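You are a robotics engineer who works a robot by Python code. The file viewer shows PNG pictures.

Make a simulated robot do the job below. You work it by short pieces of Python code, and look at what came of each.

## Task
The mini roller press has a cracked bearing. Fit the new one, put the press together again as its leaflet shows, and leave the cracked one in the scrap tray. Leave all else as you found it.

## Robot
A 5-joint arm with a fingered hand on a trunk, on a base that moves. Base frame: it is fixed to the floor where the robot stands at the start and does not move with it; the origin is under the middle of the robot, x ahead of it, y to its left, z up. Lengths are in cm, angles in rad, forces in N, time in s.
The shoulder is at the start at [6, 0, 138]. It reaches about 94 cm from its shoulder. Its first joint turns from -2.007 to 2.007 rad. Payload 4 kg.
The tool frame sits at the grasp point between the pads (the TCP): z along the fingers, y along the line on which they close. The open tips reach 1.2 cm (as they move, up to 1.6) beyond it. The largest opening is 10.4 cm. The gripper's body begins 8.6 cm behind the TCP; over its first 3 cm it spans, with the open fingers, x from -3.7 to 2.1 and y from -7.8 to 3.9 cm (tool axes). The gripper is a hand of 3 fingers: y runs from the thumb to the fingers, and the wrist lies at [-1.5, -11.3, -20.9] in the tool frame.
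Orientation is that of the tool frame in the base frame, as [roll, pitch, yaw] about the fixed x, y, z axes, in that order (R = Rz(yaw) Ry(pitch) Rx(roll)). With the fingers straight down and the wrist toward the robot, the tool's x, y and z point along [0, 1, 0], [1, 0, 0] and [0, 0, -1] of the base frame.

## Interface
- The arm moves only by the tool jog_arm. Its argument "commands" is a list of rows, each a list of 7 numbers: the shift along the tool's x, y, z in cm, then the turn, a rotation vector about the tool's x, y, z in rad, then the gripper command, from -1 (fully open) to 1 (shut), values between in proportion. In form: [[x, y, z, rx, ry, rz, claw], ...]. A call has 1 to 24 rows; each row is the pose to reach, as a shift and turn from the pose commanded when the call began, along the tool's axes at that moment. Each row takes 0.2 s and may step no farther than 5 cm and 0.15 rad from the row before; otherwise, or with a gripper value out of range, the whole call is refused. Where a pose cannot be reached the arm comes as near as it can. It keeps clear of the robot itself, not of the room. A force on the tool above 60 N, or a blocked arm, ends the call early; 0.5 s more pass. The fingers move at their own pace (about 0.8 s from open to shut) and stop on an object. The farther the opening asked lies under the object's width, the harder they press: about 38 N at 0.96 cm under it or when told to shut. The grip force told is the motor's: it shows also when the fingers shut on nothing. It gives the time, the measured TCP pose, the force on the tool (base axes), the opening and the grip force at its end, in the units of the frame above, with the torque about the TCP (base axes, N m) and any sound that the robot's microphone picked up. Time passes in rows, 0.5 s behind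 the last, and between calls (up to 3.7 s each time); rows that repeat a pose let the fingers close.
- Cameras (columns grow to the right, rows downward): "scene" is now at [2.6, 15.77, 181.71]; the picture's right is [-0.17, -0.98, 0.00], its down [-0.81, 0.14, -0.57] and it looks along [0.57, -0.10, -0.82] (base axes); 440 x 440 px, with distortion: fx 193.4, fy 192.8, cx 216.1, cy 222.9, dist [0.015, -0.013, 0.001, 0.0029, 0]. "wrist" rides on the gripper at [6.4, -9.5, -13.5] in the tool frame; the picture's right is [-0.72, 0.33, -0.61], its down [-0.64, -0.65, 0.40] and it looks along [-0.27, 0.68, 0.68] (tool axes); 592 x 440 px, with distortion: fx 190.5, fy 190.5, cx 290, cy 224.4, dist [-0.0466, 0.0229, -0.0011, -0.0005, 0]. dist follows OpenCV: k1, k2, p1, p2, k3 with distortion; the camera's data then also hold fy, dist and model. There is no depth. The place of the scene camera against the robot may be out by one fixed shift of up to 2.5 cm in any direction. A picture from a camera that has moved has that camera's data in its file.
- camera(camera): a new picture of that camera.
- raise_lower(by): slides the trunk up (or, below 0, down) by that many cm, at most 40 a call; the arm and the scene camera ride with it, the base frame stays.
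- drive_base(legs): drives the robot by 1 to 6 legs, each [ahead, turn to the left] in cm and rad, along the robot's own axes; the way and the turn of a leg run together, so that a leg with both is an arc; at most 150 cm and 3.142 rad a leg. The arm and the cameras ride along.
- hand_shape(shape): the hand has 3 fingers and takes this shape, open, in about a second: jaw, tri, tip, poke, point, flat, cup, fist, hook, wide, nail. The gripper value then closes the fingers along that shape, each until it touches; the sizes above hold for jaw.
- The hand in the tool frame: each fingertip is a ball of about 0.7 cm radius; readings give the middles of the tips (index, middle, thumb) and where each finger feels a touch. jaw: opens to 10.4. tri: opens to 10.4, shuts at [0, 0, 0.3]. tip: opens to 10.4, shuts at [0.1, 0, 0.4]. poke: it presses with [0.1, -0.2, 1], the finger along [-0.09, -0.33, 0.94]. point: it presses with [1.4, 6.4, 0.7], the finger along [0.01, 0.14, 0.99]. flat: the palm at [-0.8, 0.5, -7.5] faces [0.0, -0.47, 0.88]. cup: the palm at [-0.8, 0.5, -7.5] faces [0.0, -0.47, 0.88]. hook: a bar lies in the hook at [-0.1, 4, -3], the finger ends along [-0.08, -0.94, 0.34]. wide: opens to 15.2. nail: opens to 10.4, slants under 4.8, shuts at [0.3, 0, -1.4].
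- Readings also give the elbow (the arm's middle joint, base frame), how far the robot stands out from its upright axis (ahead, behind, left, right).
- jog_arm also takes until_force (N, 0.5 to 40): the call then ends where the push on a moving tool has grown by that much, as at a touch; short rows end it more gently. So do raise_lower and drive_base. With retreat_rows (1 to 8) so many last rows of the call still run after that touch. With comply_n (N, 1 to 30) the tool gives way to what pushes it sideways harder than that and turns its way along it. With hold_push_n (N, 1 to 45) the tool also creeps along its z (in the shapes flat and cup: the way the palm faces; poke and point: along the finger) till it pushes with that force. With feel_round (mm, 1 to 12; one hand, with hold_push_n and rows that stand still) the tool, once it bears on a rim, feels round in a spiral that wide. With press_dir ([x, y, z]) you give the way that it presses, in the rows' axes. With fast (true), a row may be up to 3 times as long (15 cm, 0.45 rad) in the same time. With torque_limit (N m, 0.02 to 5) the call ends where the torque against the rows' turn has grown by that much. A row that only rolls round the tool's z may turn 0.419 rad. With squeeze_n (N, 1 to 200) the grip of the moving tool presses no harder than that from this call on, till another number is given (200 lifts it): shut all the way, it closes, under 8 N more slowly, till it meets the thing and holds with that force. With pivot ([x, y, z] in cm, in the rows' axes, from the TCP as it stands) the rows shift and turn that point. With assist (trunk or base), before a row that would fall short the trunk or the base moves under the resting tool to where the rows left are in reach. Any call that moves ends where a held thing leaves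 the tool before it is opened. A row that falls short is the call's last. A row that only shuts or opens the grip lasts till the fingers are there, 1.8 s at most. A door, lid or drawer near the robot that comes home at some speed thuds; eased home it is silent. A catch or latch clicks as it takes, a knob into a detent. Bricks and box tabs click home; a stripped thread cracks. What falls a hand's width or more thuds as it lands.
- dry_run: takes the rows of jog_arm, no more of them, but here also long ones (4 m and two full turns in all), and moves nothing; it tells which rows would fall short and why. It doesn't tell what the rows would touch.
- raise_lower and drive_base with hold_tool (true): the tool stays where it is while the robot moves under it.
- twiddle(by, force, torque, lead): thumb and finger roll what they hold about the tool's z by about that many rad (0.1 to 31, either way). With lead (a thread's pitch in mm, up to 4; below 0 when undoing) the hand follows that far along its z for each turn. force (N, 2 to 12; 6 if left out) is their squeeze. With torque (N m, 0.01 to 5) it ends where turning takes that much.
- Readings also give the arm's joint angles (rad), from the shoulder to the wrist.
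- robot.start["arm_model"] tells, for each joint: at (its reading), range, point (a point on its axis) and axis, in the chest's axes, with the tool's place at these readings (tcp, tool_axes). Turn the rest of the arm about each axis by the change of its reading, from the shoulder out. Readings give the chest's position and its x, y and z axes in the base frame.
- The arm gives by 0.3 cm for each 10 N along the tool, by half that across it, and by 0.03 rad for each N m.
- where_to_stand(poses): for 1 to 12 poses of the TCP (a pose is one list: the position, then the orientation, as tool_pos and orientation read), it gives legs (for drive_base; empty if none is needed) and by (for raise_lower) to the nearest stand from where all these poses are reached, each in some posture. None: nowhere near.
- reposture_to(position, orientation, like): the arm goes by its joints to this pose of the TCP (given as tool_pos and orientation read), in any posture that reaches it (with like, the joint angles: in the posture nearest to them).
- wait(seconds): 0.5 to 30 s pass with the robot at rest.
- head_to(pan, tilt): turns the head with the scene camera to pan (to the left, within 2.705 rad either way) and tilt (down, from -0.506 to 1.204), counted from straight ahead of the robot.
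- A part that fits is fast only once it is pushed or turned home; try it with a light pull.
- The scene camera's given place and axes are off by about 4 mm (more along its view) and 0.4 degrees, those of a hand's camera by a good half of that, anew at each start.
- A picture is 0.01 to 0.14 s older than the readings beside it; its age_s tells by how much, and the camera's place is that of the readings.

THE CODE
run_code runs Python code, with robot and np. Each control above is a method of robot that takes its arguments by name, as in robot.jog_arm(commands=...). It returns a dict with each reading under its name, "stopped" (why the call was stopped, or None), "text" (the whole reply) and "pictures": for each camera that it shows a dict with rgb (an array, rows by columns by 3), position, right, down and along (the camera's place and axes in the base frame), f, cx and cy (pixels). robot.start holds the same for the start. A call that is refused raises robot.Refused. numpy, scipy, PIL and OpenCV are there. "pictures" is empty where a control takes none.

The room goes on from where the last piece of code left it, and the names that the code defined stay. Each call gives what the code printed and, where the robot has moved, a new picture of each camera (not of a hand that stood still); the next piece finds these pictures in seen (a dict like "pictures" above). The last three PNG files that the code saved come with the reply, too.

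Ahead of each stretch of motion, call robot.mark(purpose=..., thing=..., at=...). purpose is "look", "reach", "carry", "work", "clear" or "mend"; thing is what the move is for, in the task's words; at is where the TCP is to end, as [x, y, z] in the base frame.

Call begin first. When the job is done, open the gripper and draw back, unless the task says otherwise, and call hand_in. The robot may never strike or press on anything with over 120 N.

Request:
begin()

```text
The code runs in /workdir/runs/start0.
clock: 0.0
tool_pos: [29.76, -14.0, 95.28]
orientation: [3.141, -0.005, 0.975]
contact_force: [0.6, -0.4, 0.0]
wrist_torque: [-0.01, -0.02, -0.01]
finger_gap: 10.36
finger_force: 0.1
shape: jaw
fingertips: [[0.67, 5.74, 0.31], [-1.1, 5.89, 0.3], [0.0, -5.96, 0.29]]
joint angles: [0.59, 1.168, 0.0, 2.56, 0.0, -1.232, 0.009]
elbow: [33.3, -18.19, 148.02]
trunk travel left (down, up): [-89.3, 9.7]
robot x, y, heading: [0.03, -0.61, -0.003]
stands out: [41.5, 28.6, 32.6, 32.6]
chest position: [-0.07, 0.04, 137.96]
chest axes: [[1.0, 0.0, 0.0], [0.0, 1.0, 0.0], [0.0, 0.0, 1.0]]
head pan, tilt: [-0.175, 0.958]
at 0 s; pictures: scene, wrist
```

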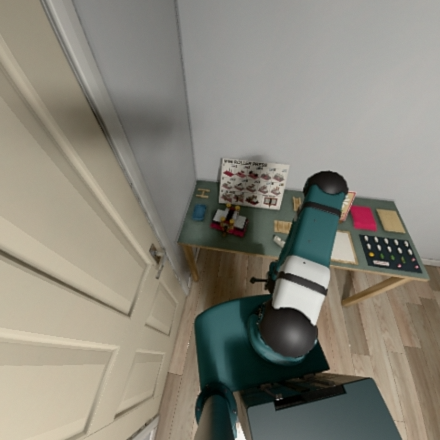

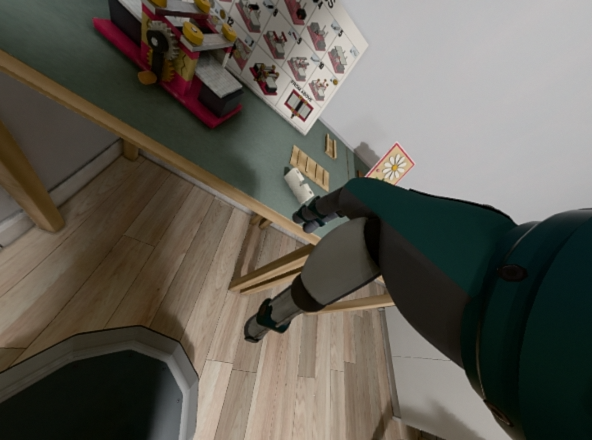

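```python
import numpy as np, cv2, json
from PIL import Image
print({k:v for k,v in robot.start.items() if k not in ('pictures','text')})
for k,p in robot.start['pictures'].items():
    print(k,{a:b for a,b in p.items() if a!='rgb'})
def up(p,box=None,s=4,name='a.png'):
    im=Image.fromarray(p['rgb'] if isinstance(p,dict) else p)
    if box: im=im.crop(box)
    im=im.resize((int(im.width*s),int(im.height*s)),Image.LANCZOS)
    im.save(name)
P=robot.start['pictures']
up(P['scene'],(170,140,440,300),4,'a.png')
up(P['wrist'],(80,0,420,240),3,'b.png')
```

```text
{'stopped': None, 'clock': 0.0, 'tool_pos': [29.76, -14.0, 95.28], 'orientation': [3.141, -0.005, 0.975], 'contact_force': [0.6, -0.4, 0.0], 'wrist_torque': [-0.01, -0.02, -0.01], 'finger_gap': 10.36, 'finger_force': 0.1, 'shape': 'jaw', 'fingertips': [[0.67, 5.74, 0.31], [-1.1, 5.89, 0.3], [0.0, -5.96, 0.29]], 'joint angles': [0.59, 1.168, 0.0, 2.56, 0.0, -1.232, 0.009], 'elbow': [33.3, -18.19, 148.02], 'trunk travel left (down, up)': [-89.3, 9.7], 'robot x, y, heading': [0.03, -0.61, -0.003], 'stands out': [41.5, 28.6, 32.6, 32.6], 'chest position': [-0.07, 0.04, 137.96], 'chest axes': [[1.0, 0.0, 0.0], [0.0, 1.0, 0.0], [0.0, 0.0, 1.0]], 'head pan, tilt': [-0.175, 0.958], 'arm_model': {'at': [0.59027, 1.1685, 0.0, 2.56005, 0.0, -1.23238, 0.00803], 'range': [[-1.95477, 1.95477], [-0.31416, 2.70526], [0.0, 0.0], [0.03491, 2.56563], [0.0, 0.0], [-2.00713, 2.00713], [-3.00197, 3.00197]], 'point': [[6.0, 0.0, -9.99], [6.0, 0.0, 0.01], [13.78, -5.21, 3.99], [33.16, -18.19, 9.86], [30.52, -16.43, -1.66], [19.43, -9.0, -21.74], [22.92, -11.34, -27.33]], 'axis': [[0.0, 0.0, -1.0], [0.5565, 0.8308, 0.0], [0.0, 0.0, 0.0], [0.5565, 0.8308, 0.0], [0.0, 0.0, 0.0], [0.5565, 0.8308, 0.0], [0.4999, -0.3348, -0.7988]], 'slides':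 [False, False, False, False, False, False, False], 'tcp': [29.71, -14.04, -42.66], 'tool_axes': [[0.5619, 0.8272, 0.0049], [0.8272, -0.5619, -0.0002], [0.0026, 0.0042, -1.0]]}}
scene {'position': array([  2.6 ,  15.77, 181.71]), 'right': array([-0.1733, -0.9849,  0.    ]), 'down': array([-0.806 ,  0.1418, -0.5747]), 'along': array([ 0.566 , -0.0996, -0.8184]), 'f': 193.4, 'cx': 216.1, 'cy': 222.9, 'fy': 192.8, 'dist': array([ 0.015 , -0.013 ,  0.001 ,  0.0029,  0.    ]), 'model': 'radial', 'age_s': 0.117}
wrist {'position': array([ 25.45,  -3.44, 108.83]), 'right': array([-0.1357, -0.7811,  0.6094]), 'down': array([-0.8991, -0.1614, -0.407 ]), 'along': array([ 0.4163, -0.6032, -0.6803]), 'f': 190.5, 'cx': 290.0, 'cy': 224.4, 'fy': 190.5, 'dist': array([-0.0466,  0.0229, -0.0011, -0.0005,  0.    ]), 'model': 'radial', 'age_s': 0.131}
at 0 s; pictures: a.png, b.png
```

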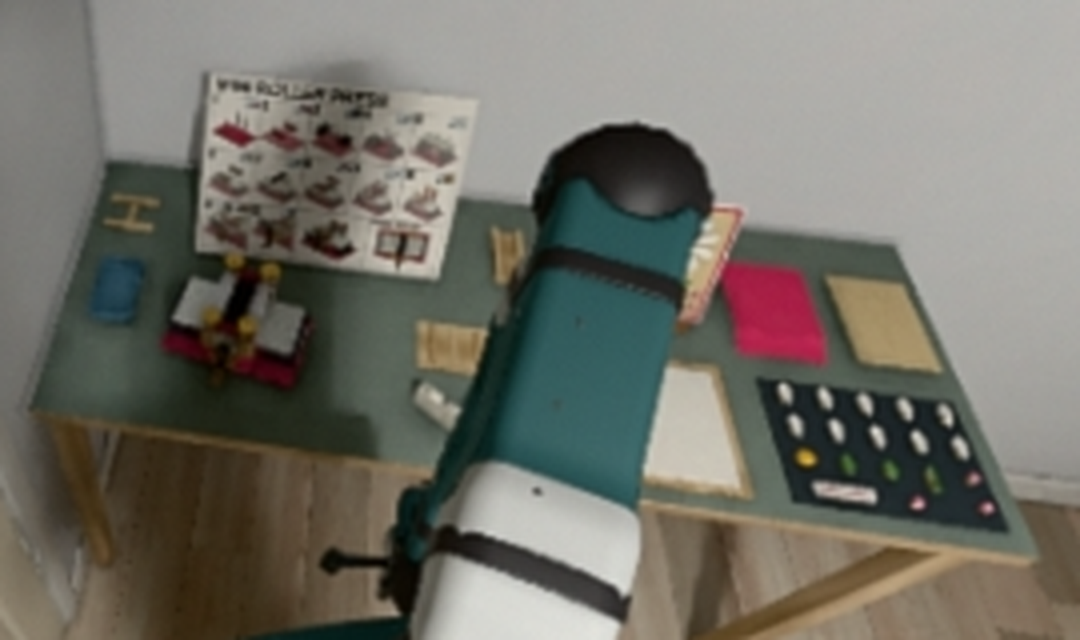

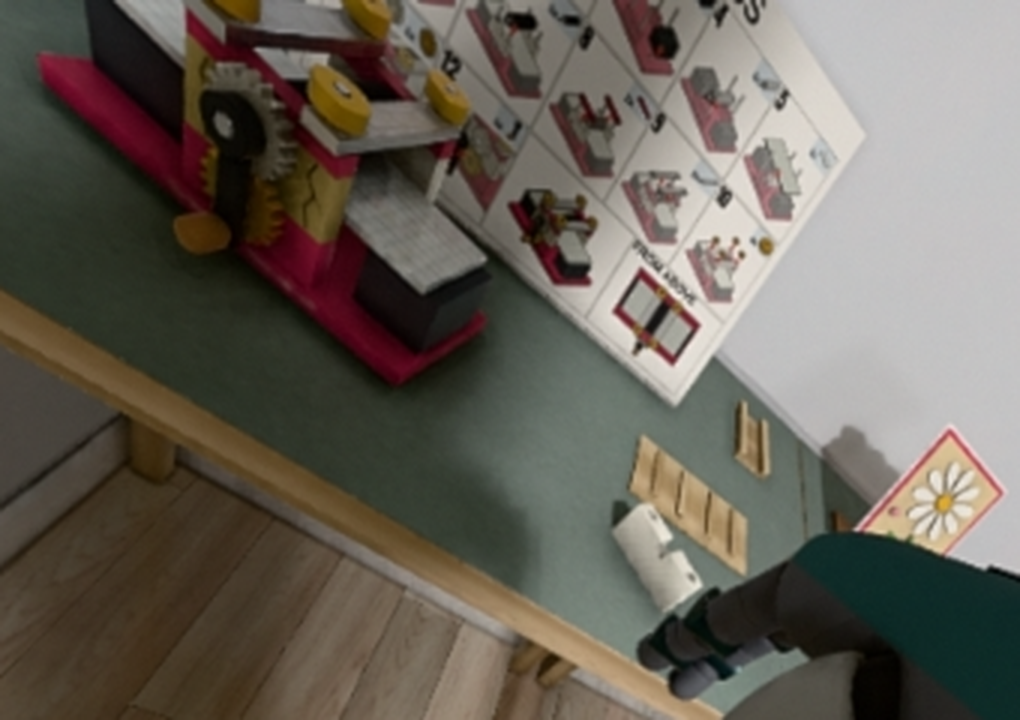

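```python
from scipy.spatial.transform import Rotation as Rot
def Kd(p): return np.array([[p['f'],0,p['cx']],[0,p.get('fy',p['f']),p['cy']],[0,0,1.]]), np.array(p['dist'],float)
def Rc(p): return np.array([p['right'],p['down'],p['along']],float)
def ray(p,uv):
    K,d=Kd(p)
    n=cv2.undistortPointsIter(np.array([[uv]],float),K,d,None,None,(3,100,1e-9))[0,0]
    v=Rc(p).T@np.array([n[0],n[1],1.]); return np.array(p['position'],float),v/np.linalg.norm(v)
def proj(p,X):
    K,d=Kd(p); X=np.atleast_2d(np.array(X,float))
    c=(X-p['position'])@Rc(p).T
    return cv2.projectPoints(c,np.zeros(3),np.zeros(3),K,d)[0][:,0]
def onz(p,uv,z):
    o,v=ray(p,uv); return o+v*(z-o[2])/v[2]
def tri(obs):
    A=np.zeros((3,3));b=np.zeros(3);rs=[ray(p,uv) for p,uv in obs]
    for o,v in rs:
        M=np.eye(3)-np.outer(v,v);A+=M;b+=M@o
    X=np.linalg.solve(A,b)
    return X,[round(float(np.linalg.norm(np.cross(X-o,v))),2) for o,v in rs]
np.set_printoptions(precision=2,suppress=True,linewidth=150)
S0,W0=P['scene'],P['wrist']
print(tri([(S0,(279.5,209.5)),(W0,(305,135))]))
print(tri([(S0,(243.7,236.2)),(W0,(213,128))]))
print(tri([(S0,(211,226)),(W0,(93,22))]))
print(tri([(S0,(289.5,165)),(W0,(368,44))]))
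print(tri([(S0,(274.5,220.5)),(W0,(294,145))]))
for z in (72,76,80):
  print(z)
  for n,uv in dict(FL=(178.5,242),FR=(428,279),BL=(197,181),BR=(394,201),blue=(199,212),H=(203,193),press=(230,222),rack=(283,227),white=(279,241)).items(): print(n,onz(S0,uv,z))
```

```text
(array([ 74.65, -38.73,  82.74]), [0.34, 0.34])
(array([ 58.18, -10.51,  83.54]), [0.05, 0.05])
(array([68.88,  7.23, 83.4 ]), [0.08, 0.08])
(array([ 88.15, -43.21, 107.24]), [0.2, 0.2])
(array([ 66.51, -32.42,  82.96]), [0.25, 0.25])
72
FL [67.76 29.07 72.  ]
FR [  18.81 -110.08   72.  ]
BL [122.58  10.55  72.  ]
BR [  75.4  -131.59   72.  ]
blue [90.12 12.91 72.  ]
H [108.34   7.53  72.  ]
press [77.56 -7.23 72.  ]
rack [ 67.24 -41.79  72.  ]
white [ 57.27 -35.2   72.  ]
76
FL [65.39 28.58 76.  ]
FR [  18.22 -105.49   76.  ]
BL [118.21  10.74  76.  ]
BR [  72.75 -126.22   76.  ]
blue [86.93 13.02 76.  ]
H [104.48   7.83  76.  ]
press [74.82 -6.39 76.  ]
rack [ 64.89 -39.69  76.  ]
white [ 55.28 -33.35  76.  ]
80
FL [63.01 28.1  80.  ]
FR [  17.63 -100.9    80.  ]
BL [113.84  10.93  80.  ]
BR [  70.09 -120.84   80.  ]
blue [83.74 13.12 80.  ]
H [100.63   8.13  80.  ]
press [72.09 -5.55 80.  ]
rack [ 62.53 -37.59  80.  ]
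white [ 53.29 -31.49  80.  ]
at 0 s; pictures: none, as the robot has not moved
```

```python
AM=robot.start['arm_model']
JI=[0,1,3,5,6]
q_at=np.array(AM['at'])[JI]; PT=np.array(AM['point'])[JI]; AX=np.array(AM['axis'])[JI]; AX/=np.linalg.norm(AX,axis=1)[:,None]
RNG=np.array(AM['range'])[JI]
R_at=np.array(AM['tool_axes']).T; u,_,vt=np.linalg.svd(R_at); R_at=u@vt; p_at=np.array(AM['tcp'])
def fk_c(q,full=False):
    R=np.eye(3);t=np.zeros(3);pts=[]
    for i in range(5):
        pts.append(R@PT[i]+t)
        Ri=Rot.from_rotvec(AX[i]*(q[i]-q_at[i])).as_matrix()
        t=t+R@(PT[i]-Ri@PT[i]);R=R@Ri
    if full: return R@p_at+t,R@R_at,np.array(pts)
    return R@p_at+t,R@R_at
for q in ([0,0,0,0,0],[0,1.168,2.56,-1.232,0],[0,1.5708,0,0,0]):
    p,R,pts=fk_c(np.array(q,float),True);print(q,p,'\n',R.T,'\n',pts)
print('roll axis in tool',R_at.T@AX[4],'pt',R_at.T@(PT[4]-p_at),R_at.T@(PT[3]-p_at))
z=82.3
for n,uv in dict(FL=(178.5,242),FR=(428,279),BL=(197,181),BR=(394,201),blue=(199,212),H=(203,193),leafBL=(219,203),leafBR=(279.5,209.5),rack=(283,227),white=(279,241),H2=(297,204)).items(): print(n,onz(S0,uv,z))
up(S0,(100,160,260,440),4,'a.png')
```

```text
[0, 0, 0, 0, 0] [ 9.52  1.5  92.94] 
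 [[-0.   1.  -0. ]
 [-0.8 -0.   0.6]
 [ 0.6  0.   0.8]] 
 [[ 6.    0.   -9.99]
 [ 6.    0.    0.01]
 [ 9.74  0.   33.95]
 [ 5.99 -0.   69.41]
 [ 6.   -0.01 76.4 ]]
[0, 1.168, 2.56, -1.232, 0] [ 33.52   1.5  -42.66] 
 [[ 0.  1.  0.]
 [ 1. -0. -0.]
 [-0.  0. -1.]] 
 [[  6.     0.    -9.99]
 [  6.     0.     0.01]
 [ 38.68   0.     9.88]
 [ 22.18  -0.   -21.73]
 [ 26.38  -0.   -27.32]]
[0, 1.5708, 0, 0, 0] [98.93  1.51 -3.51] 
 [[-0.   1.   0. ]
 [ 0.6 -0.   0.8]
 [ 0.8  0.  -0.6]] 
 [[ 6.    0.   -9.99]
 [ 6.    0.    0.01]
 [39.94  0.   -3.73]
 [75.4   0.    0.02]
 [82.39  0.    0.01]]
roll axis in tool [0.  0.6 0.8] pt [ -1.51  -7.14 -15.34] [ -1.5  -11.34 -20.93]
FL [61.64 27.82 82.3 ]
FR [ 17.29 -98.26  82.3 ]
BL [111.32  11.04  82.3 ]
BR [  68.57 -117.75   82.3 ]
blue [81.9  13.18 82.3 ]
H [98.41  8.3  82.3 ]
leafBL [87.28 -1.12 82.3 ]
leafBR [ 74.79 -39.26  82.3 ]
rack [ 61.17 -36.39  82.3 ]
white [ 52.14 -30.42  82.3 ]
H2 [ 77.3  -52.45  82.3 ]
at 0 s; pictures: a.png
```

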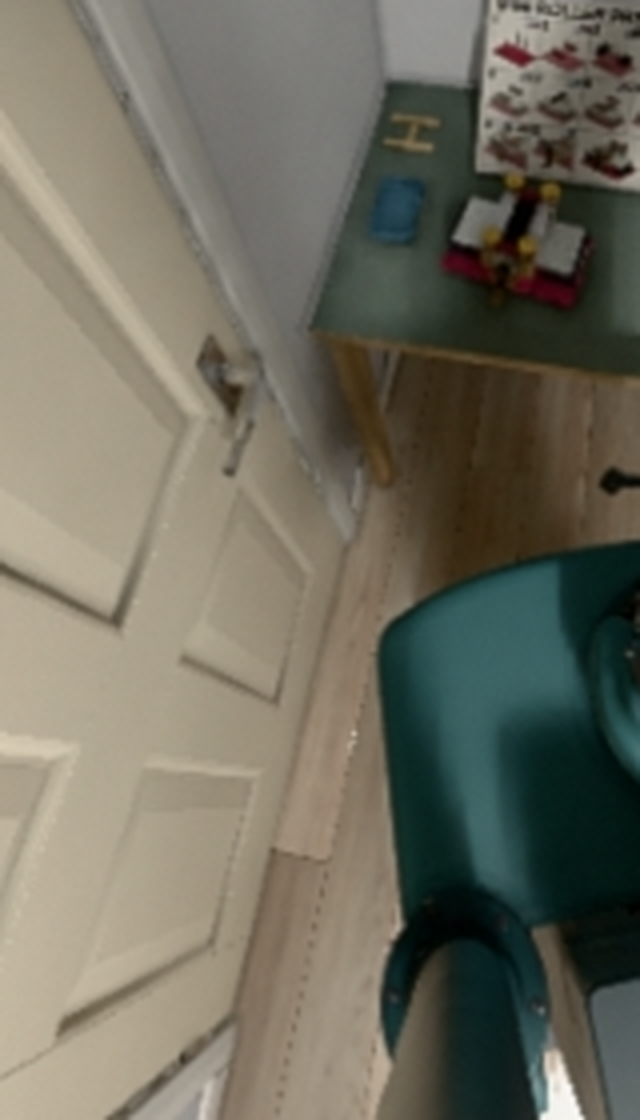

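```python
from scipy.optimize import least_squares
import pickle
for uv in ((186.3,295),(158.8,413.8)): print('door',onz(S0,uv,0))
print('crank',tri([(S0,(224.3,233.7)),(W0,(147,77))]))
print('nutFR',tri([(S0,(231.7,221.2)),(W0,(192.5,32))]))
print('nutBR',tri([(S0,(237.7,208)),(W0,(229.5,31))]))
ST=dict(last=robot.start,grip=-1.0)
LOG=[]
def Rof(r): return Rot.from_euler('xyz',r['orientation']).as_matrix()
def chest(r=None):
    r=r or ST['last']; A=np.array(r['chest axes']).T; u,_,vt=np.linalg.svd(A); return np.array(r['chest position'],float),u@vt
def qof(r=None):
    r=r or ST['last']; return np.array(r['joint angles'])[JI]
def fk(q,ch=None):
    c,A=ch or chest(); p,R=fk_c(q); return c+A@p,A@R
def ik(p,th,q5,ch=None,q0=None):
    c,A=ch or chest(); pc=A.T@(np.array(p,float)-c)
    if q0 is None: x0=[-np.arctan2(pc[1],pc[0]-6),1.2,1.6]
    else: x0=q0[:3]
    f=lambda x: fk_c(np.array([x[0],x[1],x[2],th-x[1]-x[2],q5]))[0]-pc
    s=least_squares(f,x0); x=s.x
    q=np.array([x[0],x[1],x[2],th-x[1]-x[2],q5])
    ok=np.linalg.norm(s.fun)<0.01 and np.all(q>=RNG[:,0]) and np.all(q<=RNG[:,1])
    return q,ok
TH0=2.4975
def cur():
    r=ST['last'];q=qof(r); return np.array(r['tool_pos'],float),q[1]+q[2]+q[3],q[4]
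def rows_from(poses,grips,ref=None):
    r=ST['last']; p0,R0=ref if ref is not None else (np.array(r['tool_pos'],float),Rof(r))
    return [[*map(float,R0.T@(p-p0)),*map(float,Rot.from_matrix(R0.T@R).as_rotvec()),float(g)] for (p,R),g in zip(poses,grips)]
def show(r,keys=('clock','stopped','tool_pos','orientation','contact_force','wrist_torque','finger_gap','finger_force','joint angles','chest position')):
    print({k:r.get(k) for k in keys})
def upd(r,v=True):
    ST['last']=r; LOG.append({k:v for k,v in r.items() if k!='pictures'})
    if v: show(r)
    return r
def path(wps,step=3.5,astep=0.11,ease=True):
    """wps: list of (p,th,q5[,grip]); smooth polyline in (p,th,q5)"""
    p,th,q5=cur(); X=[np.r_[p,th,q5,ST['grip']]]
    for w in wps: X.append(np.r_[w[0],w[1],w[2],w[3] if len(w)>3 else X[-1][5]])
    X=np.array(X); d=np.diff(X,axis=0)
    L=np.maximum(np.linalg.norm(d[:,:3],axis=1)/step,np.linalg.norm(d[:,3:5],axis=1)/astep)+1e-6
    s=np.r_[0,np.cumsum(L)]; n=max(1,int(np.ceil(s[-1]*(1.15 if ease else 1))))
    t=np.linspace(0,1,n+1)[1:]
    if ease and n>3: t=0.7*t+0.3*(0.5-0.5*np.cos(np.pi*t))
    Y=np.array([np.interp(t*s[-1],s,X[:,k]) for k in range(6)]).T
    poses=[];q=qof()
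    for y in Y:
        q,ok=ik(y[:3],y[3],y[4],q0=q)
        if not ok: raise ValueError(f'unreachable {y} {q}')
        poses.append(fk(q))
    return poses,Y[:,5]
def go(wps,dry=False,step=3.5,astep=0.11,ease=True,**kw):
    poses,g=path(wps,step,astep,ease)
    if dry: return robot.dry_run(commands=rows_from(poses[-24:],g[-24:]))['text']
    nc=int(np.ceil(len(poses)/24)); m=int(np.ceil(len(poses)/nc))
    for i in range(0,len(poses),m):
        r=upd(robot.jog_arm(commands=rows_from(poses[i:i+m],g[i:i+m]),**kw),False); ST['grip']=float(g[min(i+m,len(g))-1])
        if r['stopped']: break
    show(r); return r
PICS={}
def snap(name,cam='wrist',n=1):
    ps=[robot.camera(camera=cam)['pictures'][cam] for _ in range(n)]
    p=dict(ps[-1]); p['rgb']=np.mean([a['rgb'].astype(float) for a in ps],0).round().astype(np.uint8)
    p['tool']=(np.array(ST['last']['tool_pos']),Rof(ST['last'])); PICS[name]=p; return p
PICS['S0']=S0;PICS['W0']=W0
print(cur(),fk(qof())[0])
print(go([([60,-9,104],TH0,0)],dry=True))
```

```text
door [53.98 34.28  0.  ]
door [-20.77  59.67   0.  ]
crank (array([61.35,  0.33, 84.59]), [0.22, 0.22])
nutFR (array([63.56, -4.07, 93.12]), [0.2, 0.2])
nutBR (array([71.98, -9.46, 93.54]), [0.12, 0.12])
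(array([ 29.76, -14.  ,  95.28]), np.float64(2.4959999999999996), np.float64(0.009)) [ 29.66 -14.    95.31]
every row is in reach
fingertips at the last pose, as now bent (base frame): [[65.8, -9.6, 103.7], [65.5, -11.3, 103.6], [54.2, -7.9, 103.8]]
at 0 s; pictures: scene, wrist
```

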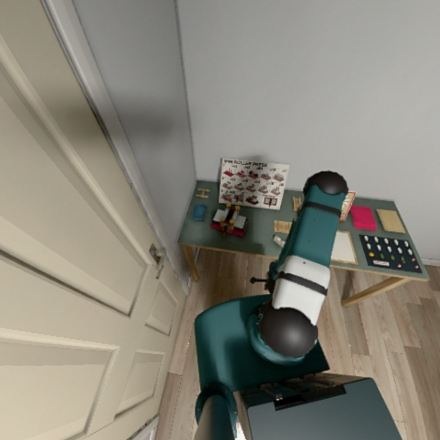

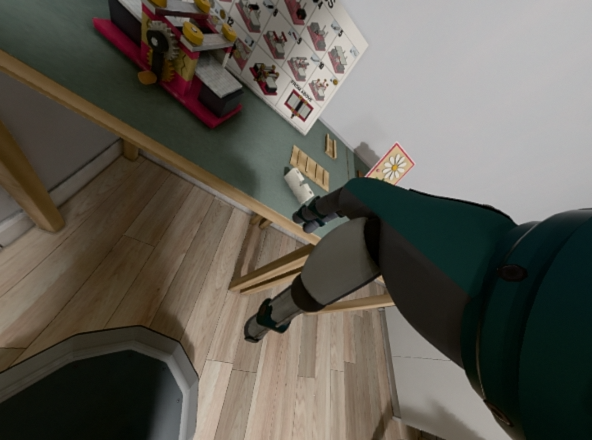

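```python
robot.mark(purpose='look',thing='mini roller press',at=[62,-9,100])
r=go([([62,-9,100],TH0-0.45,0)])
A1=snap('A1',n=4); SA=snap('SA','scene',n=4)
print(A1['position'],A1['along'])
up(A1,None,2,'a.png'); up(SA,(170,140,440,300),4,'b.png')
```

```text
{'clock': 2.7, 'stopped': None, 'tool_pos': [61.91, -9.04, 100.18], 'orientation': [2.696, 0.001, 1.383], 'contact_force': [0.0, 0.9, -0.6], 'wrist_torque': [0.02, -0.01, -0.03], 'finger_gap': 10.36, 'finger_force': 0.1, 'joint angles': [0.188, 1.117, 0.0, 1.981, 0.0, -1.047, -0.002], 'chest position': [-0.07, 0.05, 137.96]}
[ 48.91   0.01 108.39] [ 0.84 -0.43 -0.32]
at 3 s; pictures: scene, wrist, a.png, b.png
```

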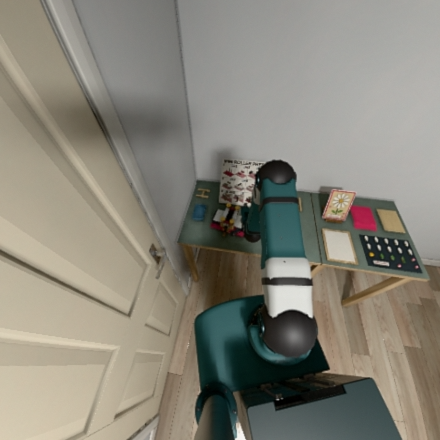

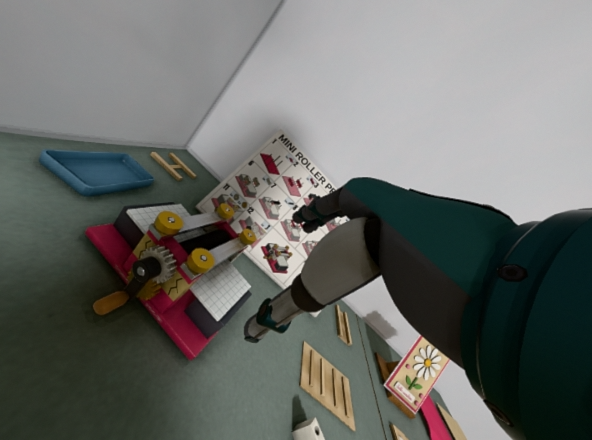

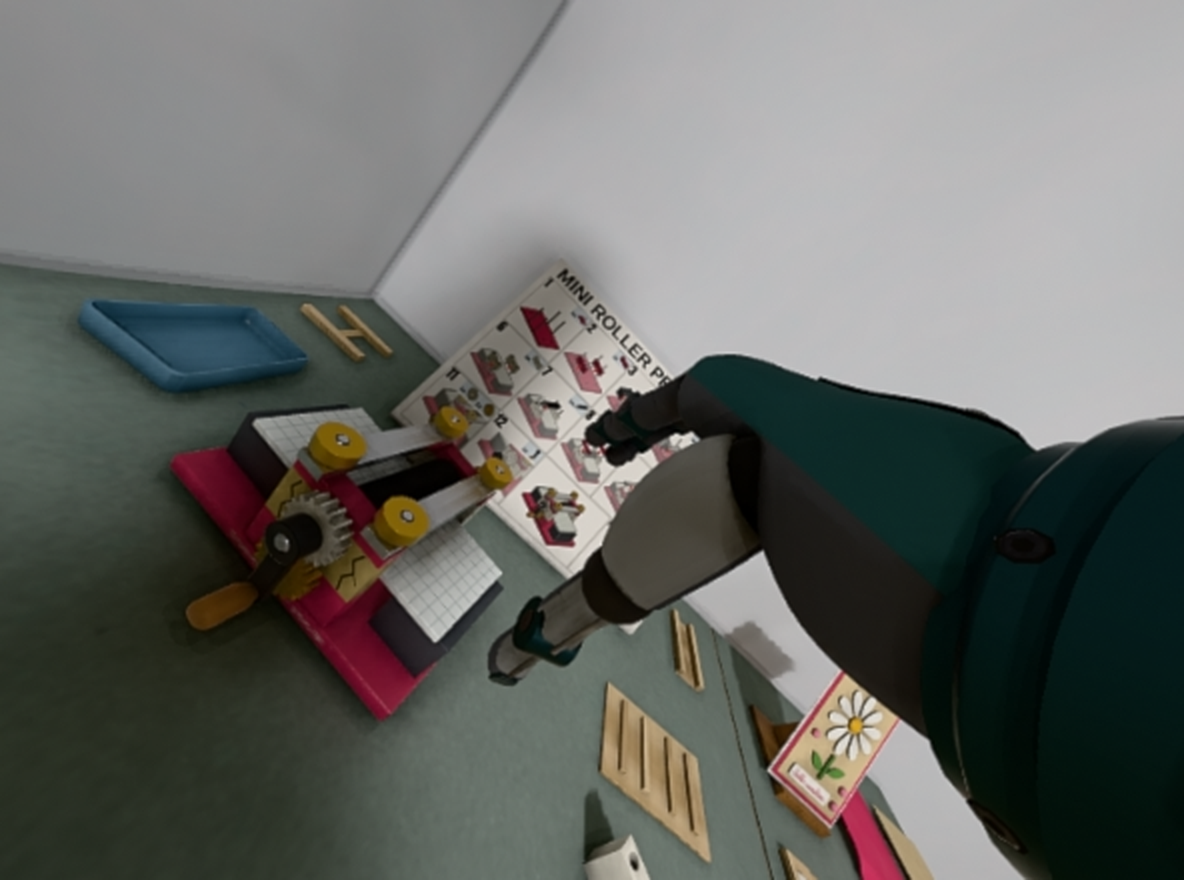

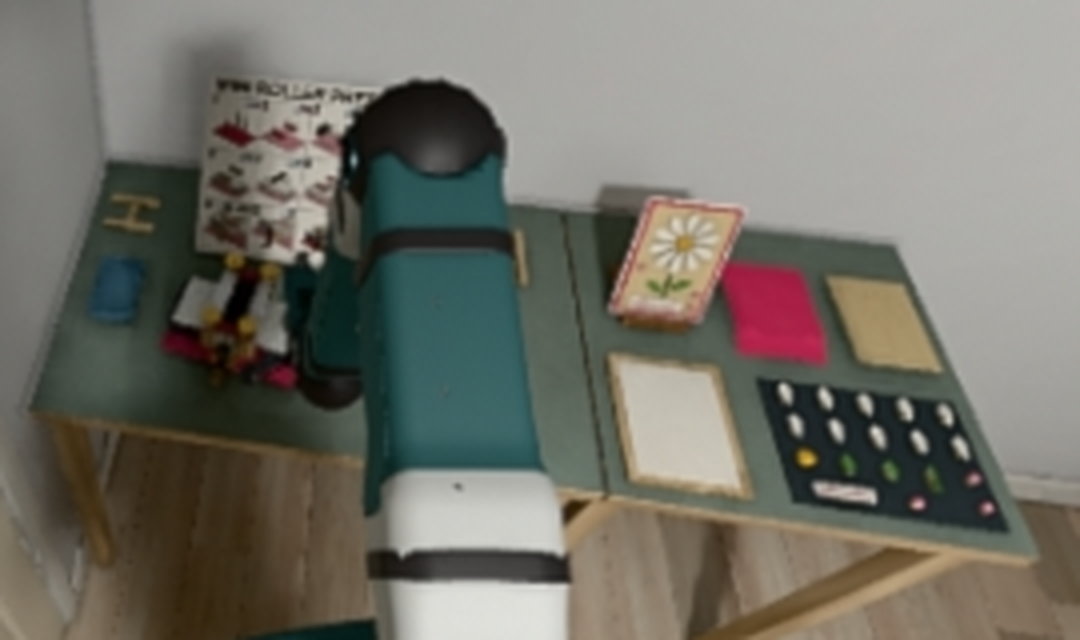

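```python
def vview(p,target,fov_cm=24,size=1000,name=None,upv=(0,0,1),gamma=1.0):
    o=np.array(p['position'],float);a=np.array(target,float)-o;D=np.linalg.norm(a);a/=D
    r=np.cross(a,upv);r/=np.linalg.norm(r);d=np.cross(a,r)
    f=size*D/fov_cm
    u,v=np.meshgrid(np.arange(size)-size/2,np.arange(size)-size/2)
    X=o+(a[None,None]*f+u[...,None]*r+v[...,None]*d)
    uv=projf(p,X.reshape(-1,3)).reshape(size,size,2).astype(np.float32)
    im=cv2.remap(p['rgb'],uv[...,0],uv[...,1],cv2.INTER_CUBIC)
    if gamma!=1: im=(255*(im/255.)**gamma).astype(np.uint8)
    V=dict(position=o,right=r,down=d,along=a,f=f,fy=f,cx=size/2,cy=size/2,dist=np.zeros(5),rgb=im)
    if name: Image.fromarray(im).save(name)
    return V
def projf(p,X):
    c=(np.atleast_2d(X)-p['position'])@Rc(p).T
    z=np.maximum(c[:,2],1e-3);x=c[:,0]/z;y=c[:,1]/z;k1,k2,p1,p2,k3=p['dist'];r2=x*x+y*y
    s=1+k1*r2+k2*r2*r2+k3*r2**3
    return np.stack([p['f']*(x*s+2*p1*x*y+p2*(r2+2*x*x))+p['cx'],p.get('fy',p['f'])*(y*s+p1*(r2+2*y*y)+2*p2*x*y)+p['cy']],1)
def plane(p,o,ex,ey,w,h,s=25,name=None,gamma=1.0):
    u,v=np.meshgrid(np.arange(int(w*s))/s,np.arange(int(h*s))/s)
    X=np.array(o)+u[...,None]*np.array(ex)+v[...,None]*np.array(ey)
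    uv=projf(p,X.reshape(-1,3)).reshape(*u.shape,2).astype(np.float32)
    im=cv2.remap(p['rgb'],uv[...,0],uv[...,1],cv2.INTER_CUBIC)
    if gamma!=1: im=(255*(im/255.)**gamma).astype(np.uint8)
    if name: Image.fromarray(im).save(name)
    return im
VA=vview(A1,[65,-2,88],26,1000,'a.png',gamma=0.7)
V0=vview(W0,[65,-2,88],26,1000,'b.png',gamma=0.7)
print('leafTL',tri([(S0,(222,158.2)),(A1,(280.5,129.5))]))
print('leafBL',tri([(S0,(219,203)),(A1,(195.5,207))]))
print('leafBR',tri([(S0,(279.5,209.5)),(A1,(315,317)),(W0,(305,135))]))
```

```text
leafTL (array([101.77,  -5.51, 107.06]), [0.17, 0.17])
leafBL (array([84.86, -0.82, 85.24]), [0.2, 0.2])
leafBR (array([ 76.09, -39.38,  81.83]), [0.85, 0.73, 0.2])
at 3 s; pictures: a.png, b.png
```

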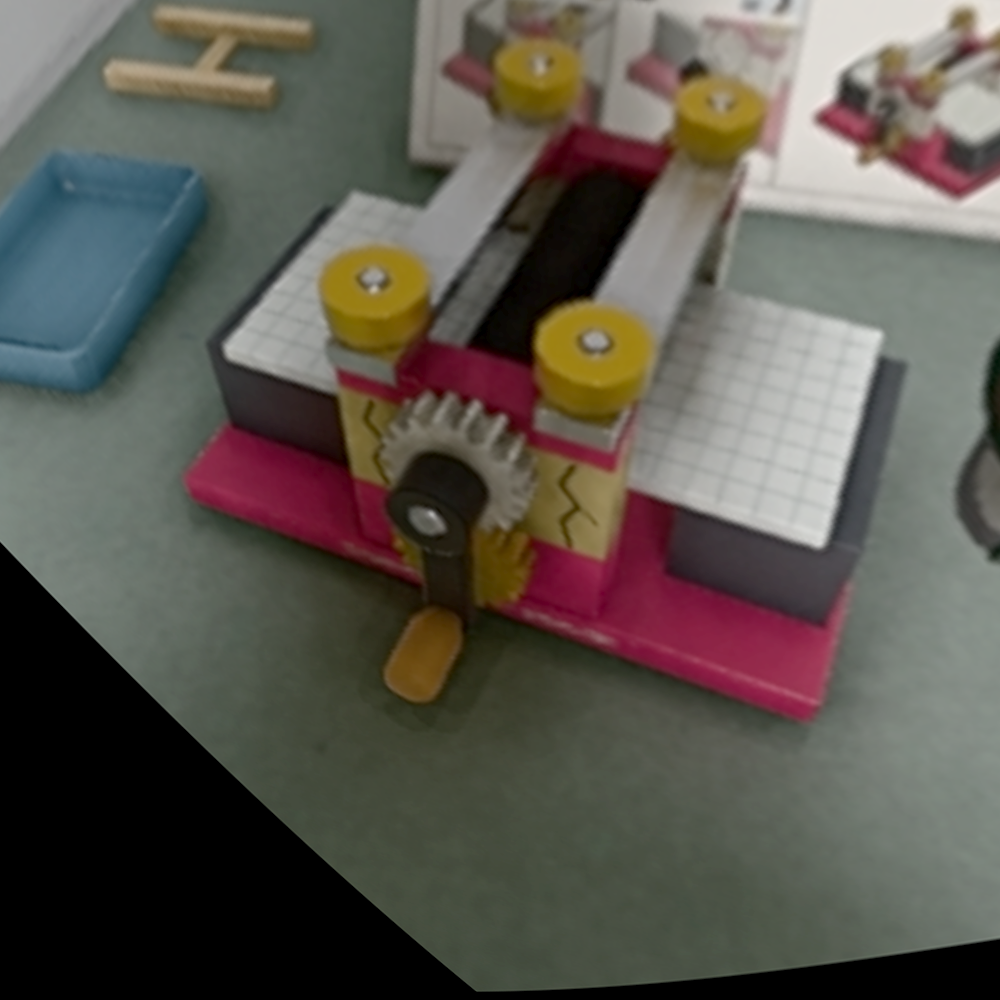

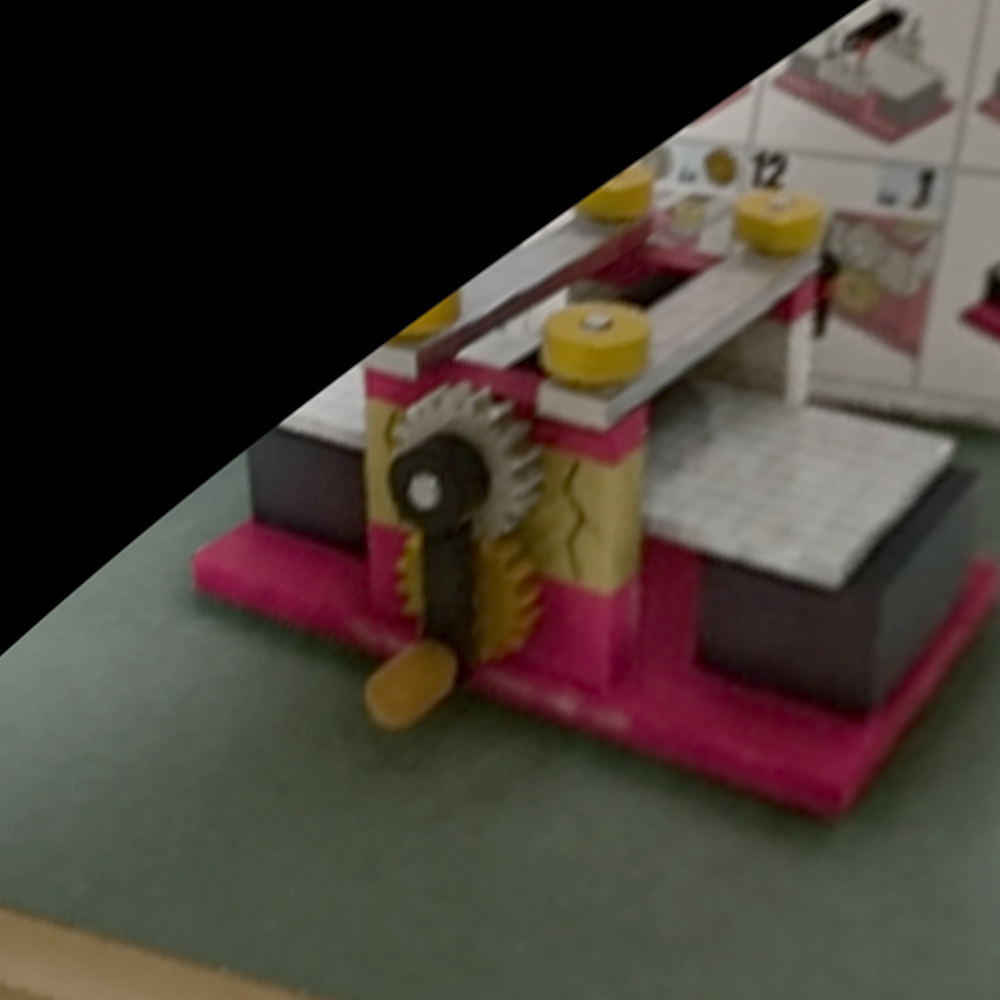

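```python
CAMP=np.array([6.4,-9.5,-13.5])
_p,_R=A1['tool']; CAMR=Rc(A1)@_R; CAMP=_R.T@(A1['position']-_p); print(CAMP,CAMR)
def camat(p,R):
    C=CAMR@R.T
    return dict(position=p+R@CAMP,right=C[0],down=C[1],along=C[2],f=190.5,fy=190.5,cx=290,cy=224.4,dist=W0['dist'])
MASK=np.zeros((440,592),np.uint8)
cv2.fillPoly(MASK,[np.array([(290,212),(312,190),(352,174),(420,185),(520,218),(592,205),(592,440),(505,440),(462,370),(380,282),(310,315),(258,347),(240,335),(245,315),(295,275),(303,255),(320,238),(300,235)])],1)
LTL=np.array([101.8,-5.5,107.1]);LTR=np.array([88.15,-43.2,107.2]);LBR=np.array([74.7,-38.8,82.6])
lex=(LTR-LTL)/np.linalg.norm(LTR-LTL);ley=LBR-LTR;ley-=lex*(ley@lex);LH=np.linalg.norm(ley);ley/=LH;ln=np.cross(ley,lex);LW=np.linalg.norm(LTR-LTL)
print(LW,LH,ln)
HP=np.array([[0.6,5.9,0.3],[-1.1,5.9,0.4],[0,-6,0.2],[0,7.4,-5],[0,-6.8,-5],[2.4,4,-9],[-3.7,4,-9],[6.4,-9.5,-13.5],[-1.5,-11.3,-20.9]])
def score(p,th,q5,pts):
    c,A=chest(); a=np.arctan2(p[1]-c[1],p[0]-c[0]-6)
    _,R=fk_c(np.array([-a,1,1,th-2,q5]))
    H=p+HP@R.T
    if ((H-LTL)@ln).min()<4.5 or H[:,2].min()<88: return -1
    if np.any((np.linalg.norm(H[:,:2]-[68,-3],axis=1)<16)&(H[:,2]<99)): return -1
    cam=camat(p,R); uv=projf(cam,pts); ux=projf(cam,pts+lex*.1)-uv; uy=projf(cam,pts+ley*.1)-uv
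    res=np.array([np.linalg.svd(np.array([a,b]))[1][1] for a,b in zip(ux,uy)])*10
    ins=(uv[:,0]>3)&(uv[:,0]<588)&(uv[:,1]>3)&(uv[:,1]<436)&((pts-cam['position'])@cam['along']>2)
    ii=np.clip(uv,0,[591,439]).astype(int); ins&=MASK[ii[:,1],ii[:,0]]==0
    return float(np.mean(np.minimum(res,14)*ins)*ins.mean()**2)
rng=np.random.default_rng(0)
def best(pts,n=2500):
    b=(-2,None)
    for i in range(n):
        if i<800 or b[1] is None: x=np.r_[rng.uniform([65,-40,90],[95,0,115]),rng.uniform(1.8,3.0),rng.uniform(-0.9,0.9)]
        else: x=b[1]+rng.normal(size=5)*[1.5,1.5,1.5,.08,.08]*rng.uniform(.2,1.5); x[4]=np.clip(x[4],-.9,.9)
        s=score(x[:3],x[3],x[4],pts)
        if s>b[0] and ik(x[:3],x[3],x[4])[1]: b=(s,x)
    return b
def lp(u0,u1,v0,v1): return np.array([LTL+lex*u+ley*v for u in np.linspace(u0,u1,6) for v in np.linspace(v0,v1,4)])
for reg in ((1,24,12,28),(22,39,12,28),(1,39,4,28)): print(reg,best(lp(*reg)))
```

```text
[  6.46  -9.51 -13.65] [[-0.72  0.33 -0.61]
 [-0.64 -0.65  0.4 ]
 [-0.27  0.68  0.68]]
40.095168038056656 28.377416904714078 [-0.81  0.3   0.5 ]
(1, 24, 12, 28) (10.217269673408689, array([ 84.46, -19.48, 101.43,   1.78,  -0.83]))
(22, 39, 12, 28) (9.898339633966593, array([ 68.96, -40.05,  91.85,   2.28,   0.27]))
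(1, 39, 4, 28) (6.591185930941989, array([ 84.15, -19.34, 106.8 ,   2.06,  -0.6 ]))
at 3 s; pictures: none, as the robot has not moved
```

```python
def clear(wps):
    poses,_=path(wps)
    H=np.array([p+HP@R.T for p,R in poses]); return H
wps=[([72,-14,103],1.92,-0.35),([84,-19.3,102],1.8,-0.8)]
H=clear(wps); print('min z',H[...,2].min(0),'leaflet',((H-LTL)@ln).min(0))
robot.mark(purpose='look',thing='leaflet',at=[84,-19.3,102])
r=go(wps)
B1=snap('B1',n=6)
plane(B1,LTL-lex-ley,lex,ley,LW+2,LH+3,30,'a.png',gamma=0.9);
```

```text
min z [103.09 103.11  97.84 107.95 102.11 107.25 110.78 101.64 110.79] leaflet [ 5.45  5.59  9.78  9.92 14.88 14.5  15.31 22.86 31.4 ]
{'clock': 5.2, 'stopped': None, 'tool_pos': [84.18, -19.09, 102.2], 'orientation': [2.536, 0.774, 1.573], 'contact_force': [0.5, -0.6, 0.2], 'wrist_torque': [0.01, 0.03, 0.01], 'finger_gap': 10.36, 'finger_force': 0.1, 'joint angles': [0.223, 1.491, 0.0, 1.007, 0.0, -0.7, -0.799], 'chest position': [-0.08, 0.05, 137.96]}
at 5 s; pictures: scene, wrist, a.png
```

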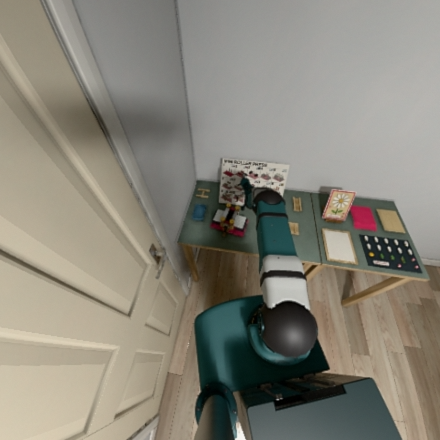

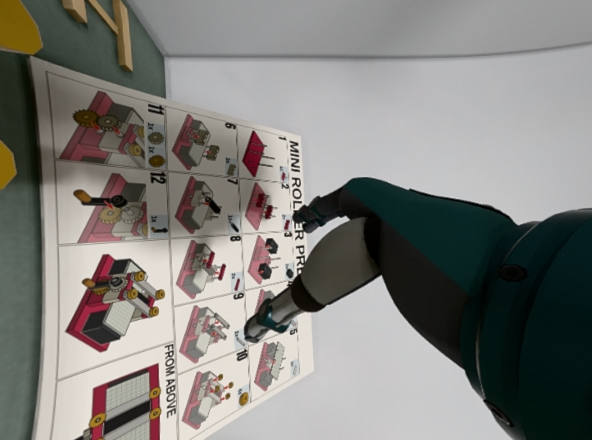

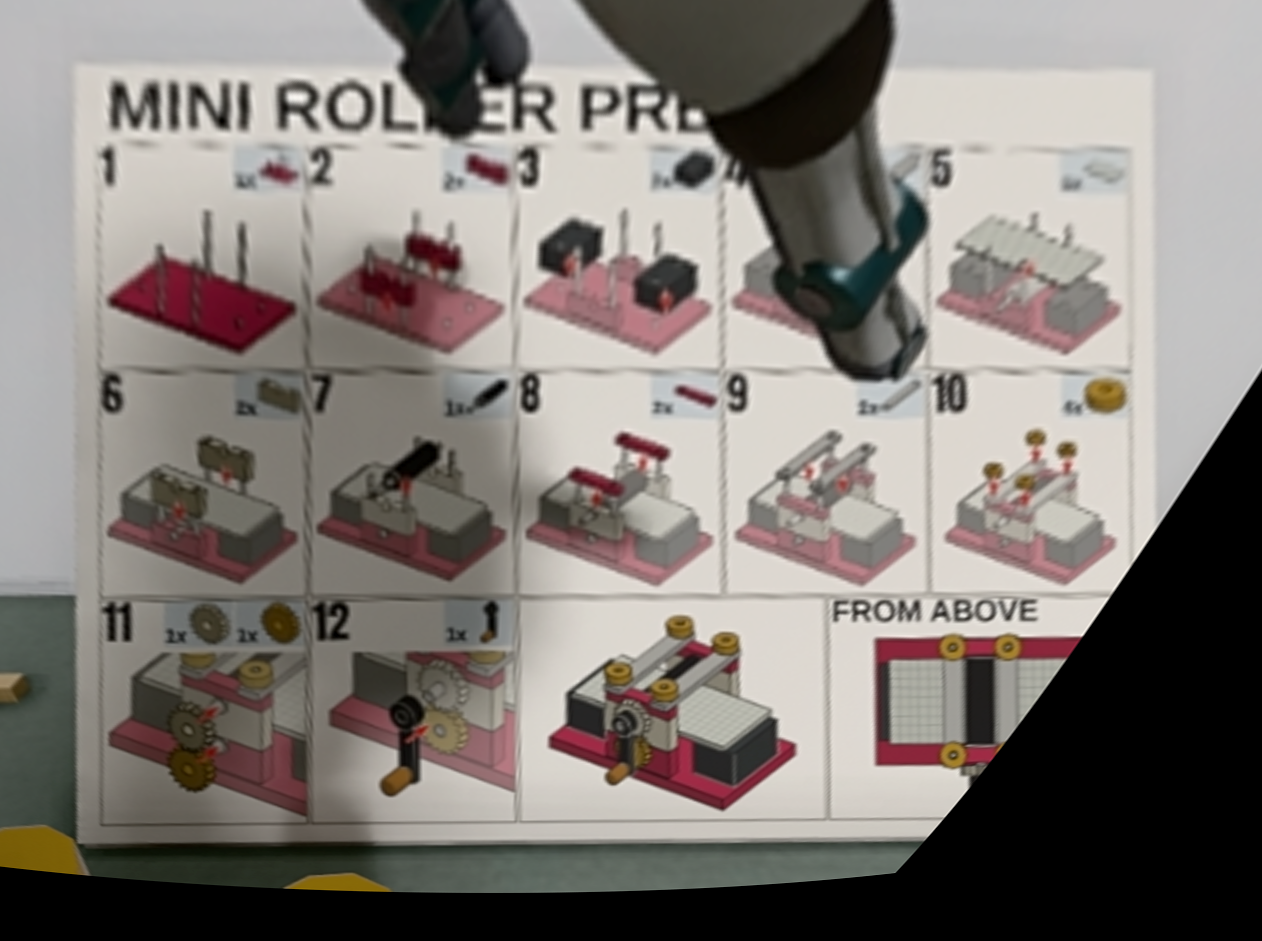

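```python
plane(B1,LTL+lex*2+ley*11,lex,ley,21,8.5,70,'a.png',gamma=0.7);
plane(B1,LTL+lex*2+ley*18.5,lex,ley,26,8.5,60,'b.png',gamma=0.8);
plane(B1,LTL+lex*16+ley*11,lex,ley,21.5,8.5,70,'c.png',gamma=1.0);
```

```text
at 5 s; pictures: a.png, b.png, c.png
```

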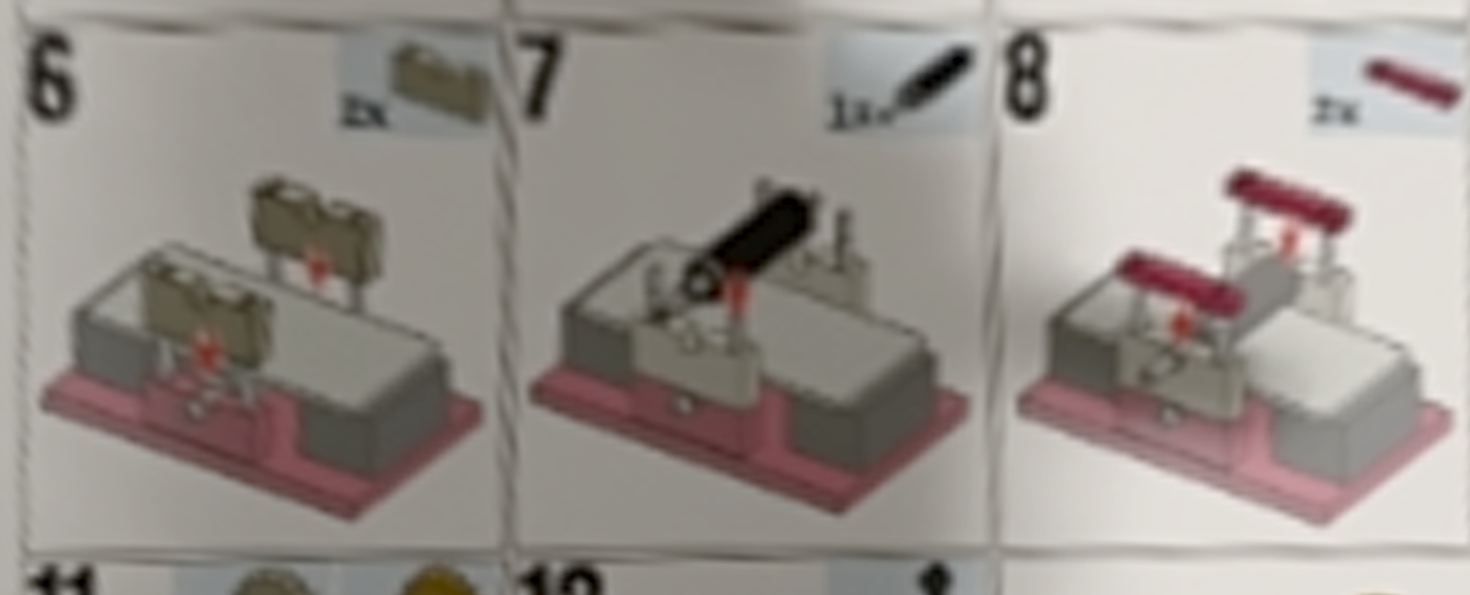

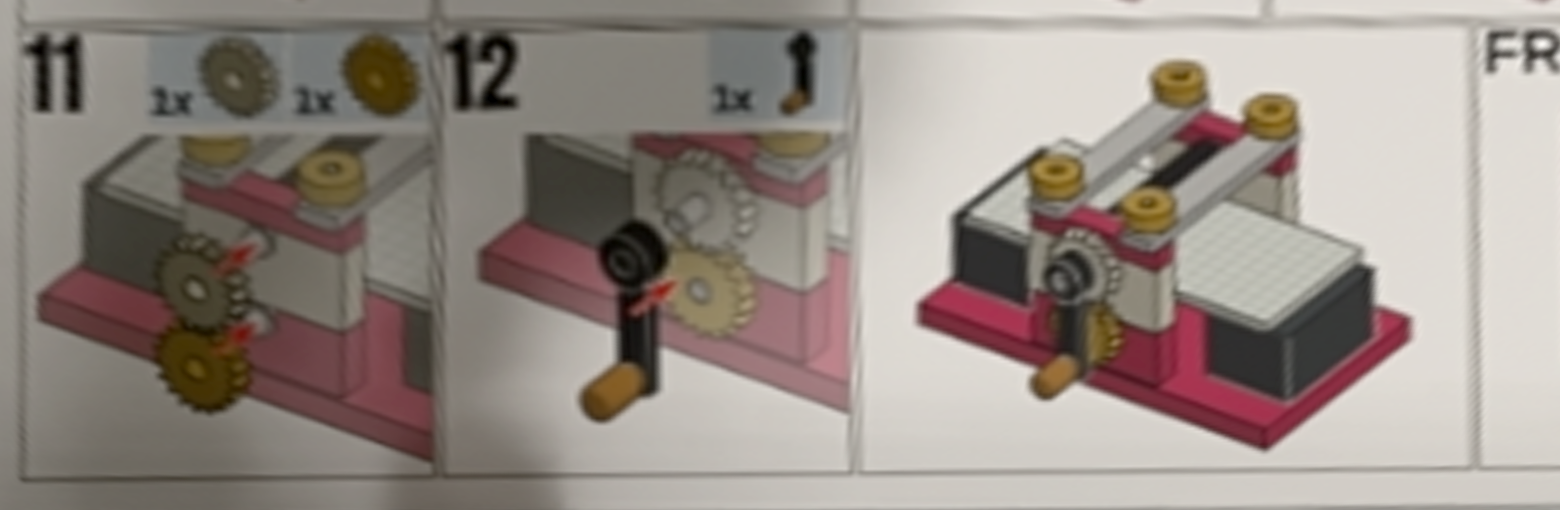

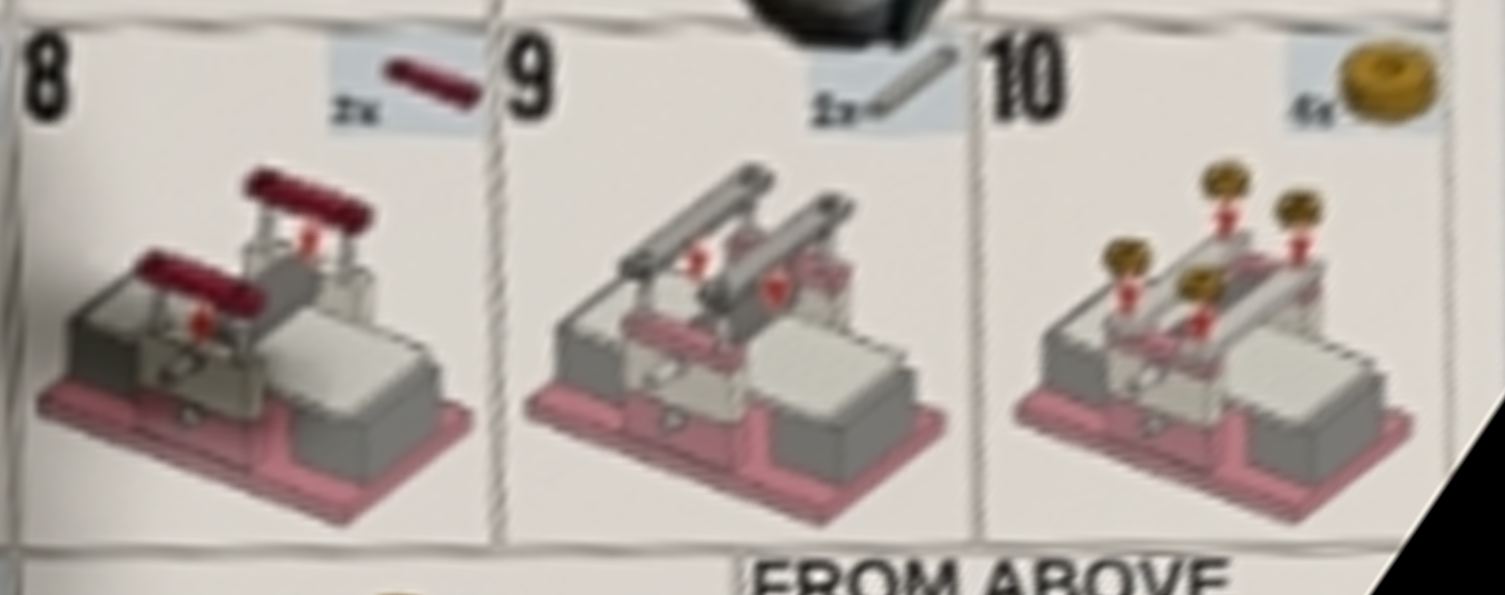

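```python
Vb=vview(W0,[52,-31,84],20,700,None,gamma=0.8)
Vr=vview(A1,[62,-38,82.5],40,700,None,gamma=0.8)
Image.fromarray(np.hstack([Vb['rgb'],Vr['rgb']])).save('a.png')
def top(p,z,x0,x1,y0,y1,s=12,gamma=.8): return plane(p,[x1,y1,z],[0,-1,0],[-1,0,0],y1-y0,x1-x0,s,None,gamma)
Image.fromarray(np.vstack([top(S0,82.5,30,110,-70,35,7),top(A1,82.5,30,110,-70,35,7)])).save('b.png')
SB=seen['scene'];PICS['SB']=SB
up(SB,(170,150,360,320),5,'c.png')
for n,a,b in [('FR',(596,342),(597,322)),('BR',(722,99),(780,202))]: print(n,tri([(VA,a),(V0,b)]))
for n,a,b in [('shaft',(425,520),(422,491)),('baseFRtop',(815,705),(840,785)),('baseFLtop',(187,483),(194,558)),('bedFR',(825,543),(838,580)),('bedBR',(883,331),(953,443)),('crackBR',(605,560),(615,595)),('barFR',(612,447),(607,430))]: print(n,tri([(VA,a),(V0,b)]))
```

```text
FR (array([65.61, -4.35, 92.72]), [0.06, 0.06])
BR (array([75.57, -9.97, 92.65]), [0.07, 0.07])
shaft (array([64.04, -0.03, 88.72]), [0.02, 0.02])
baseFRtop (array([ 61.1 , -10.76,  81.99]), [0.05, 0.05])
baseFLtop (array([71.46,  7.76, 82.39]), [0.03, 0.03])
bedFR (array([ 63.57, -10.65,  86.6 ]), [0.03, 0.03])
bedBR (array([ 71.19, -15.02,  86.87]), [0.01, 0.01])
crackBR (array([64.57, -4.98, 85.42]), [0.08, 0.08])
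barFR (array([64.49, -4.68, 90.29]), [0.03, 0.03])
at 5 s; pictures: a.png, b.png, c.png
```

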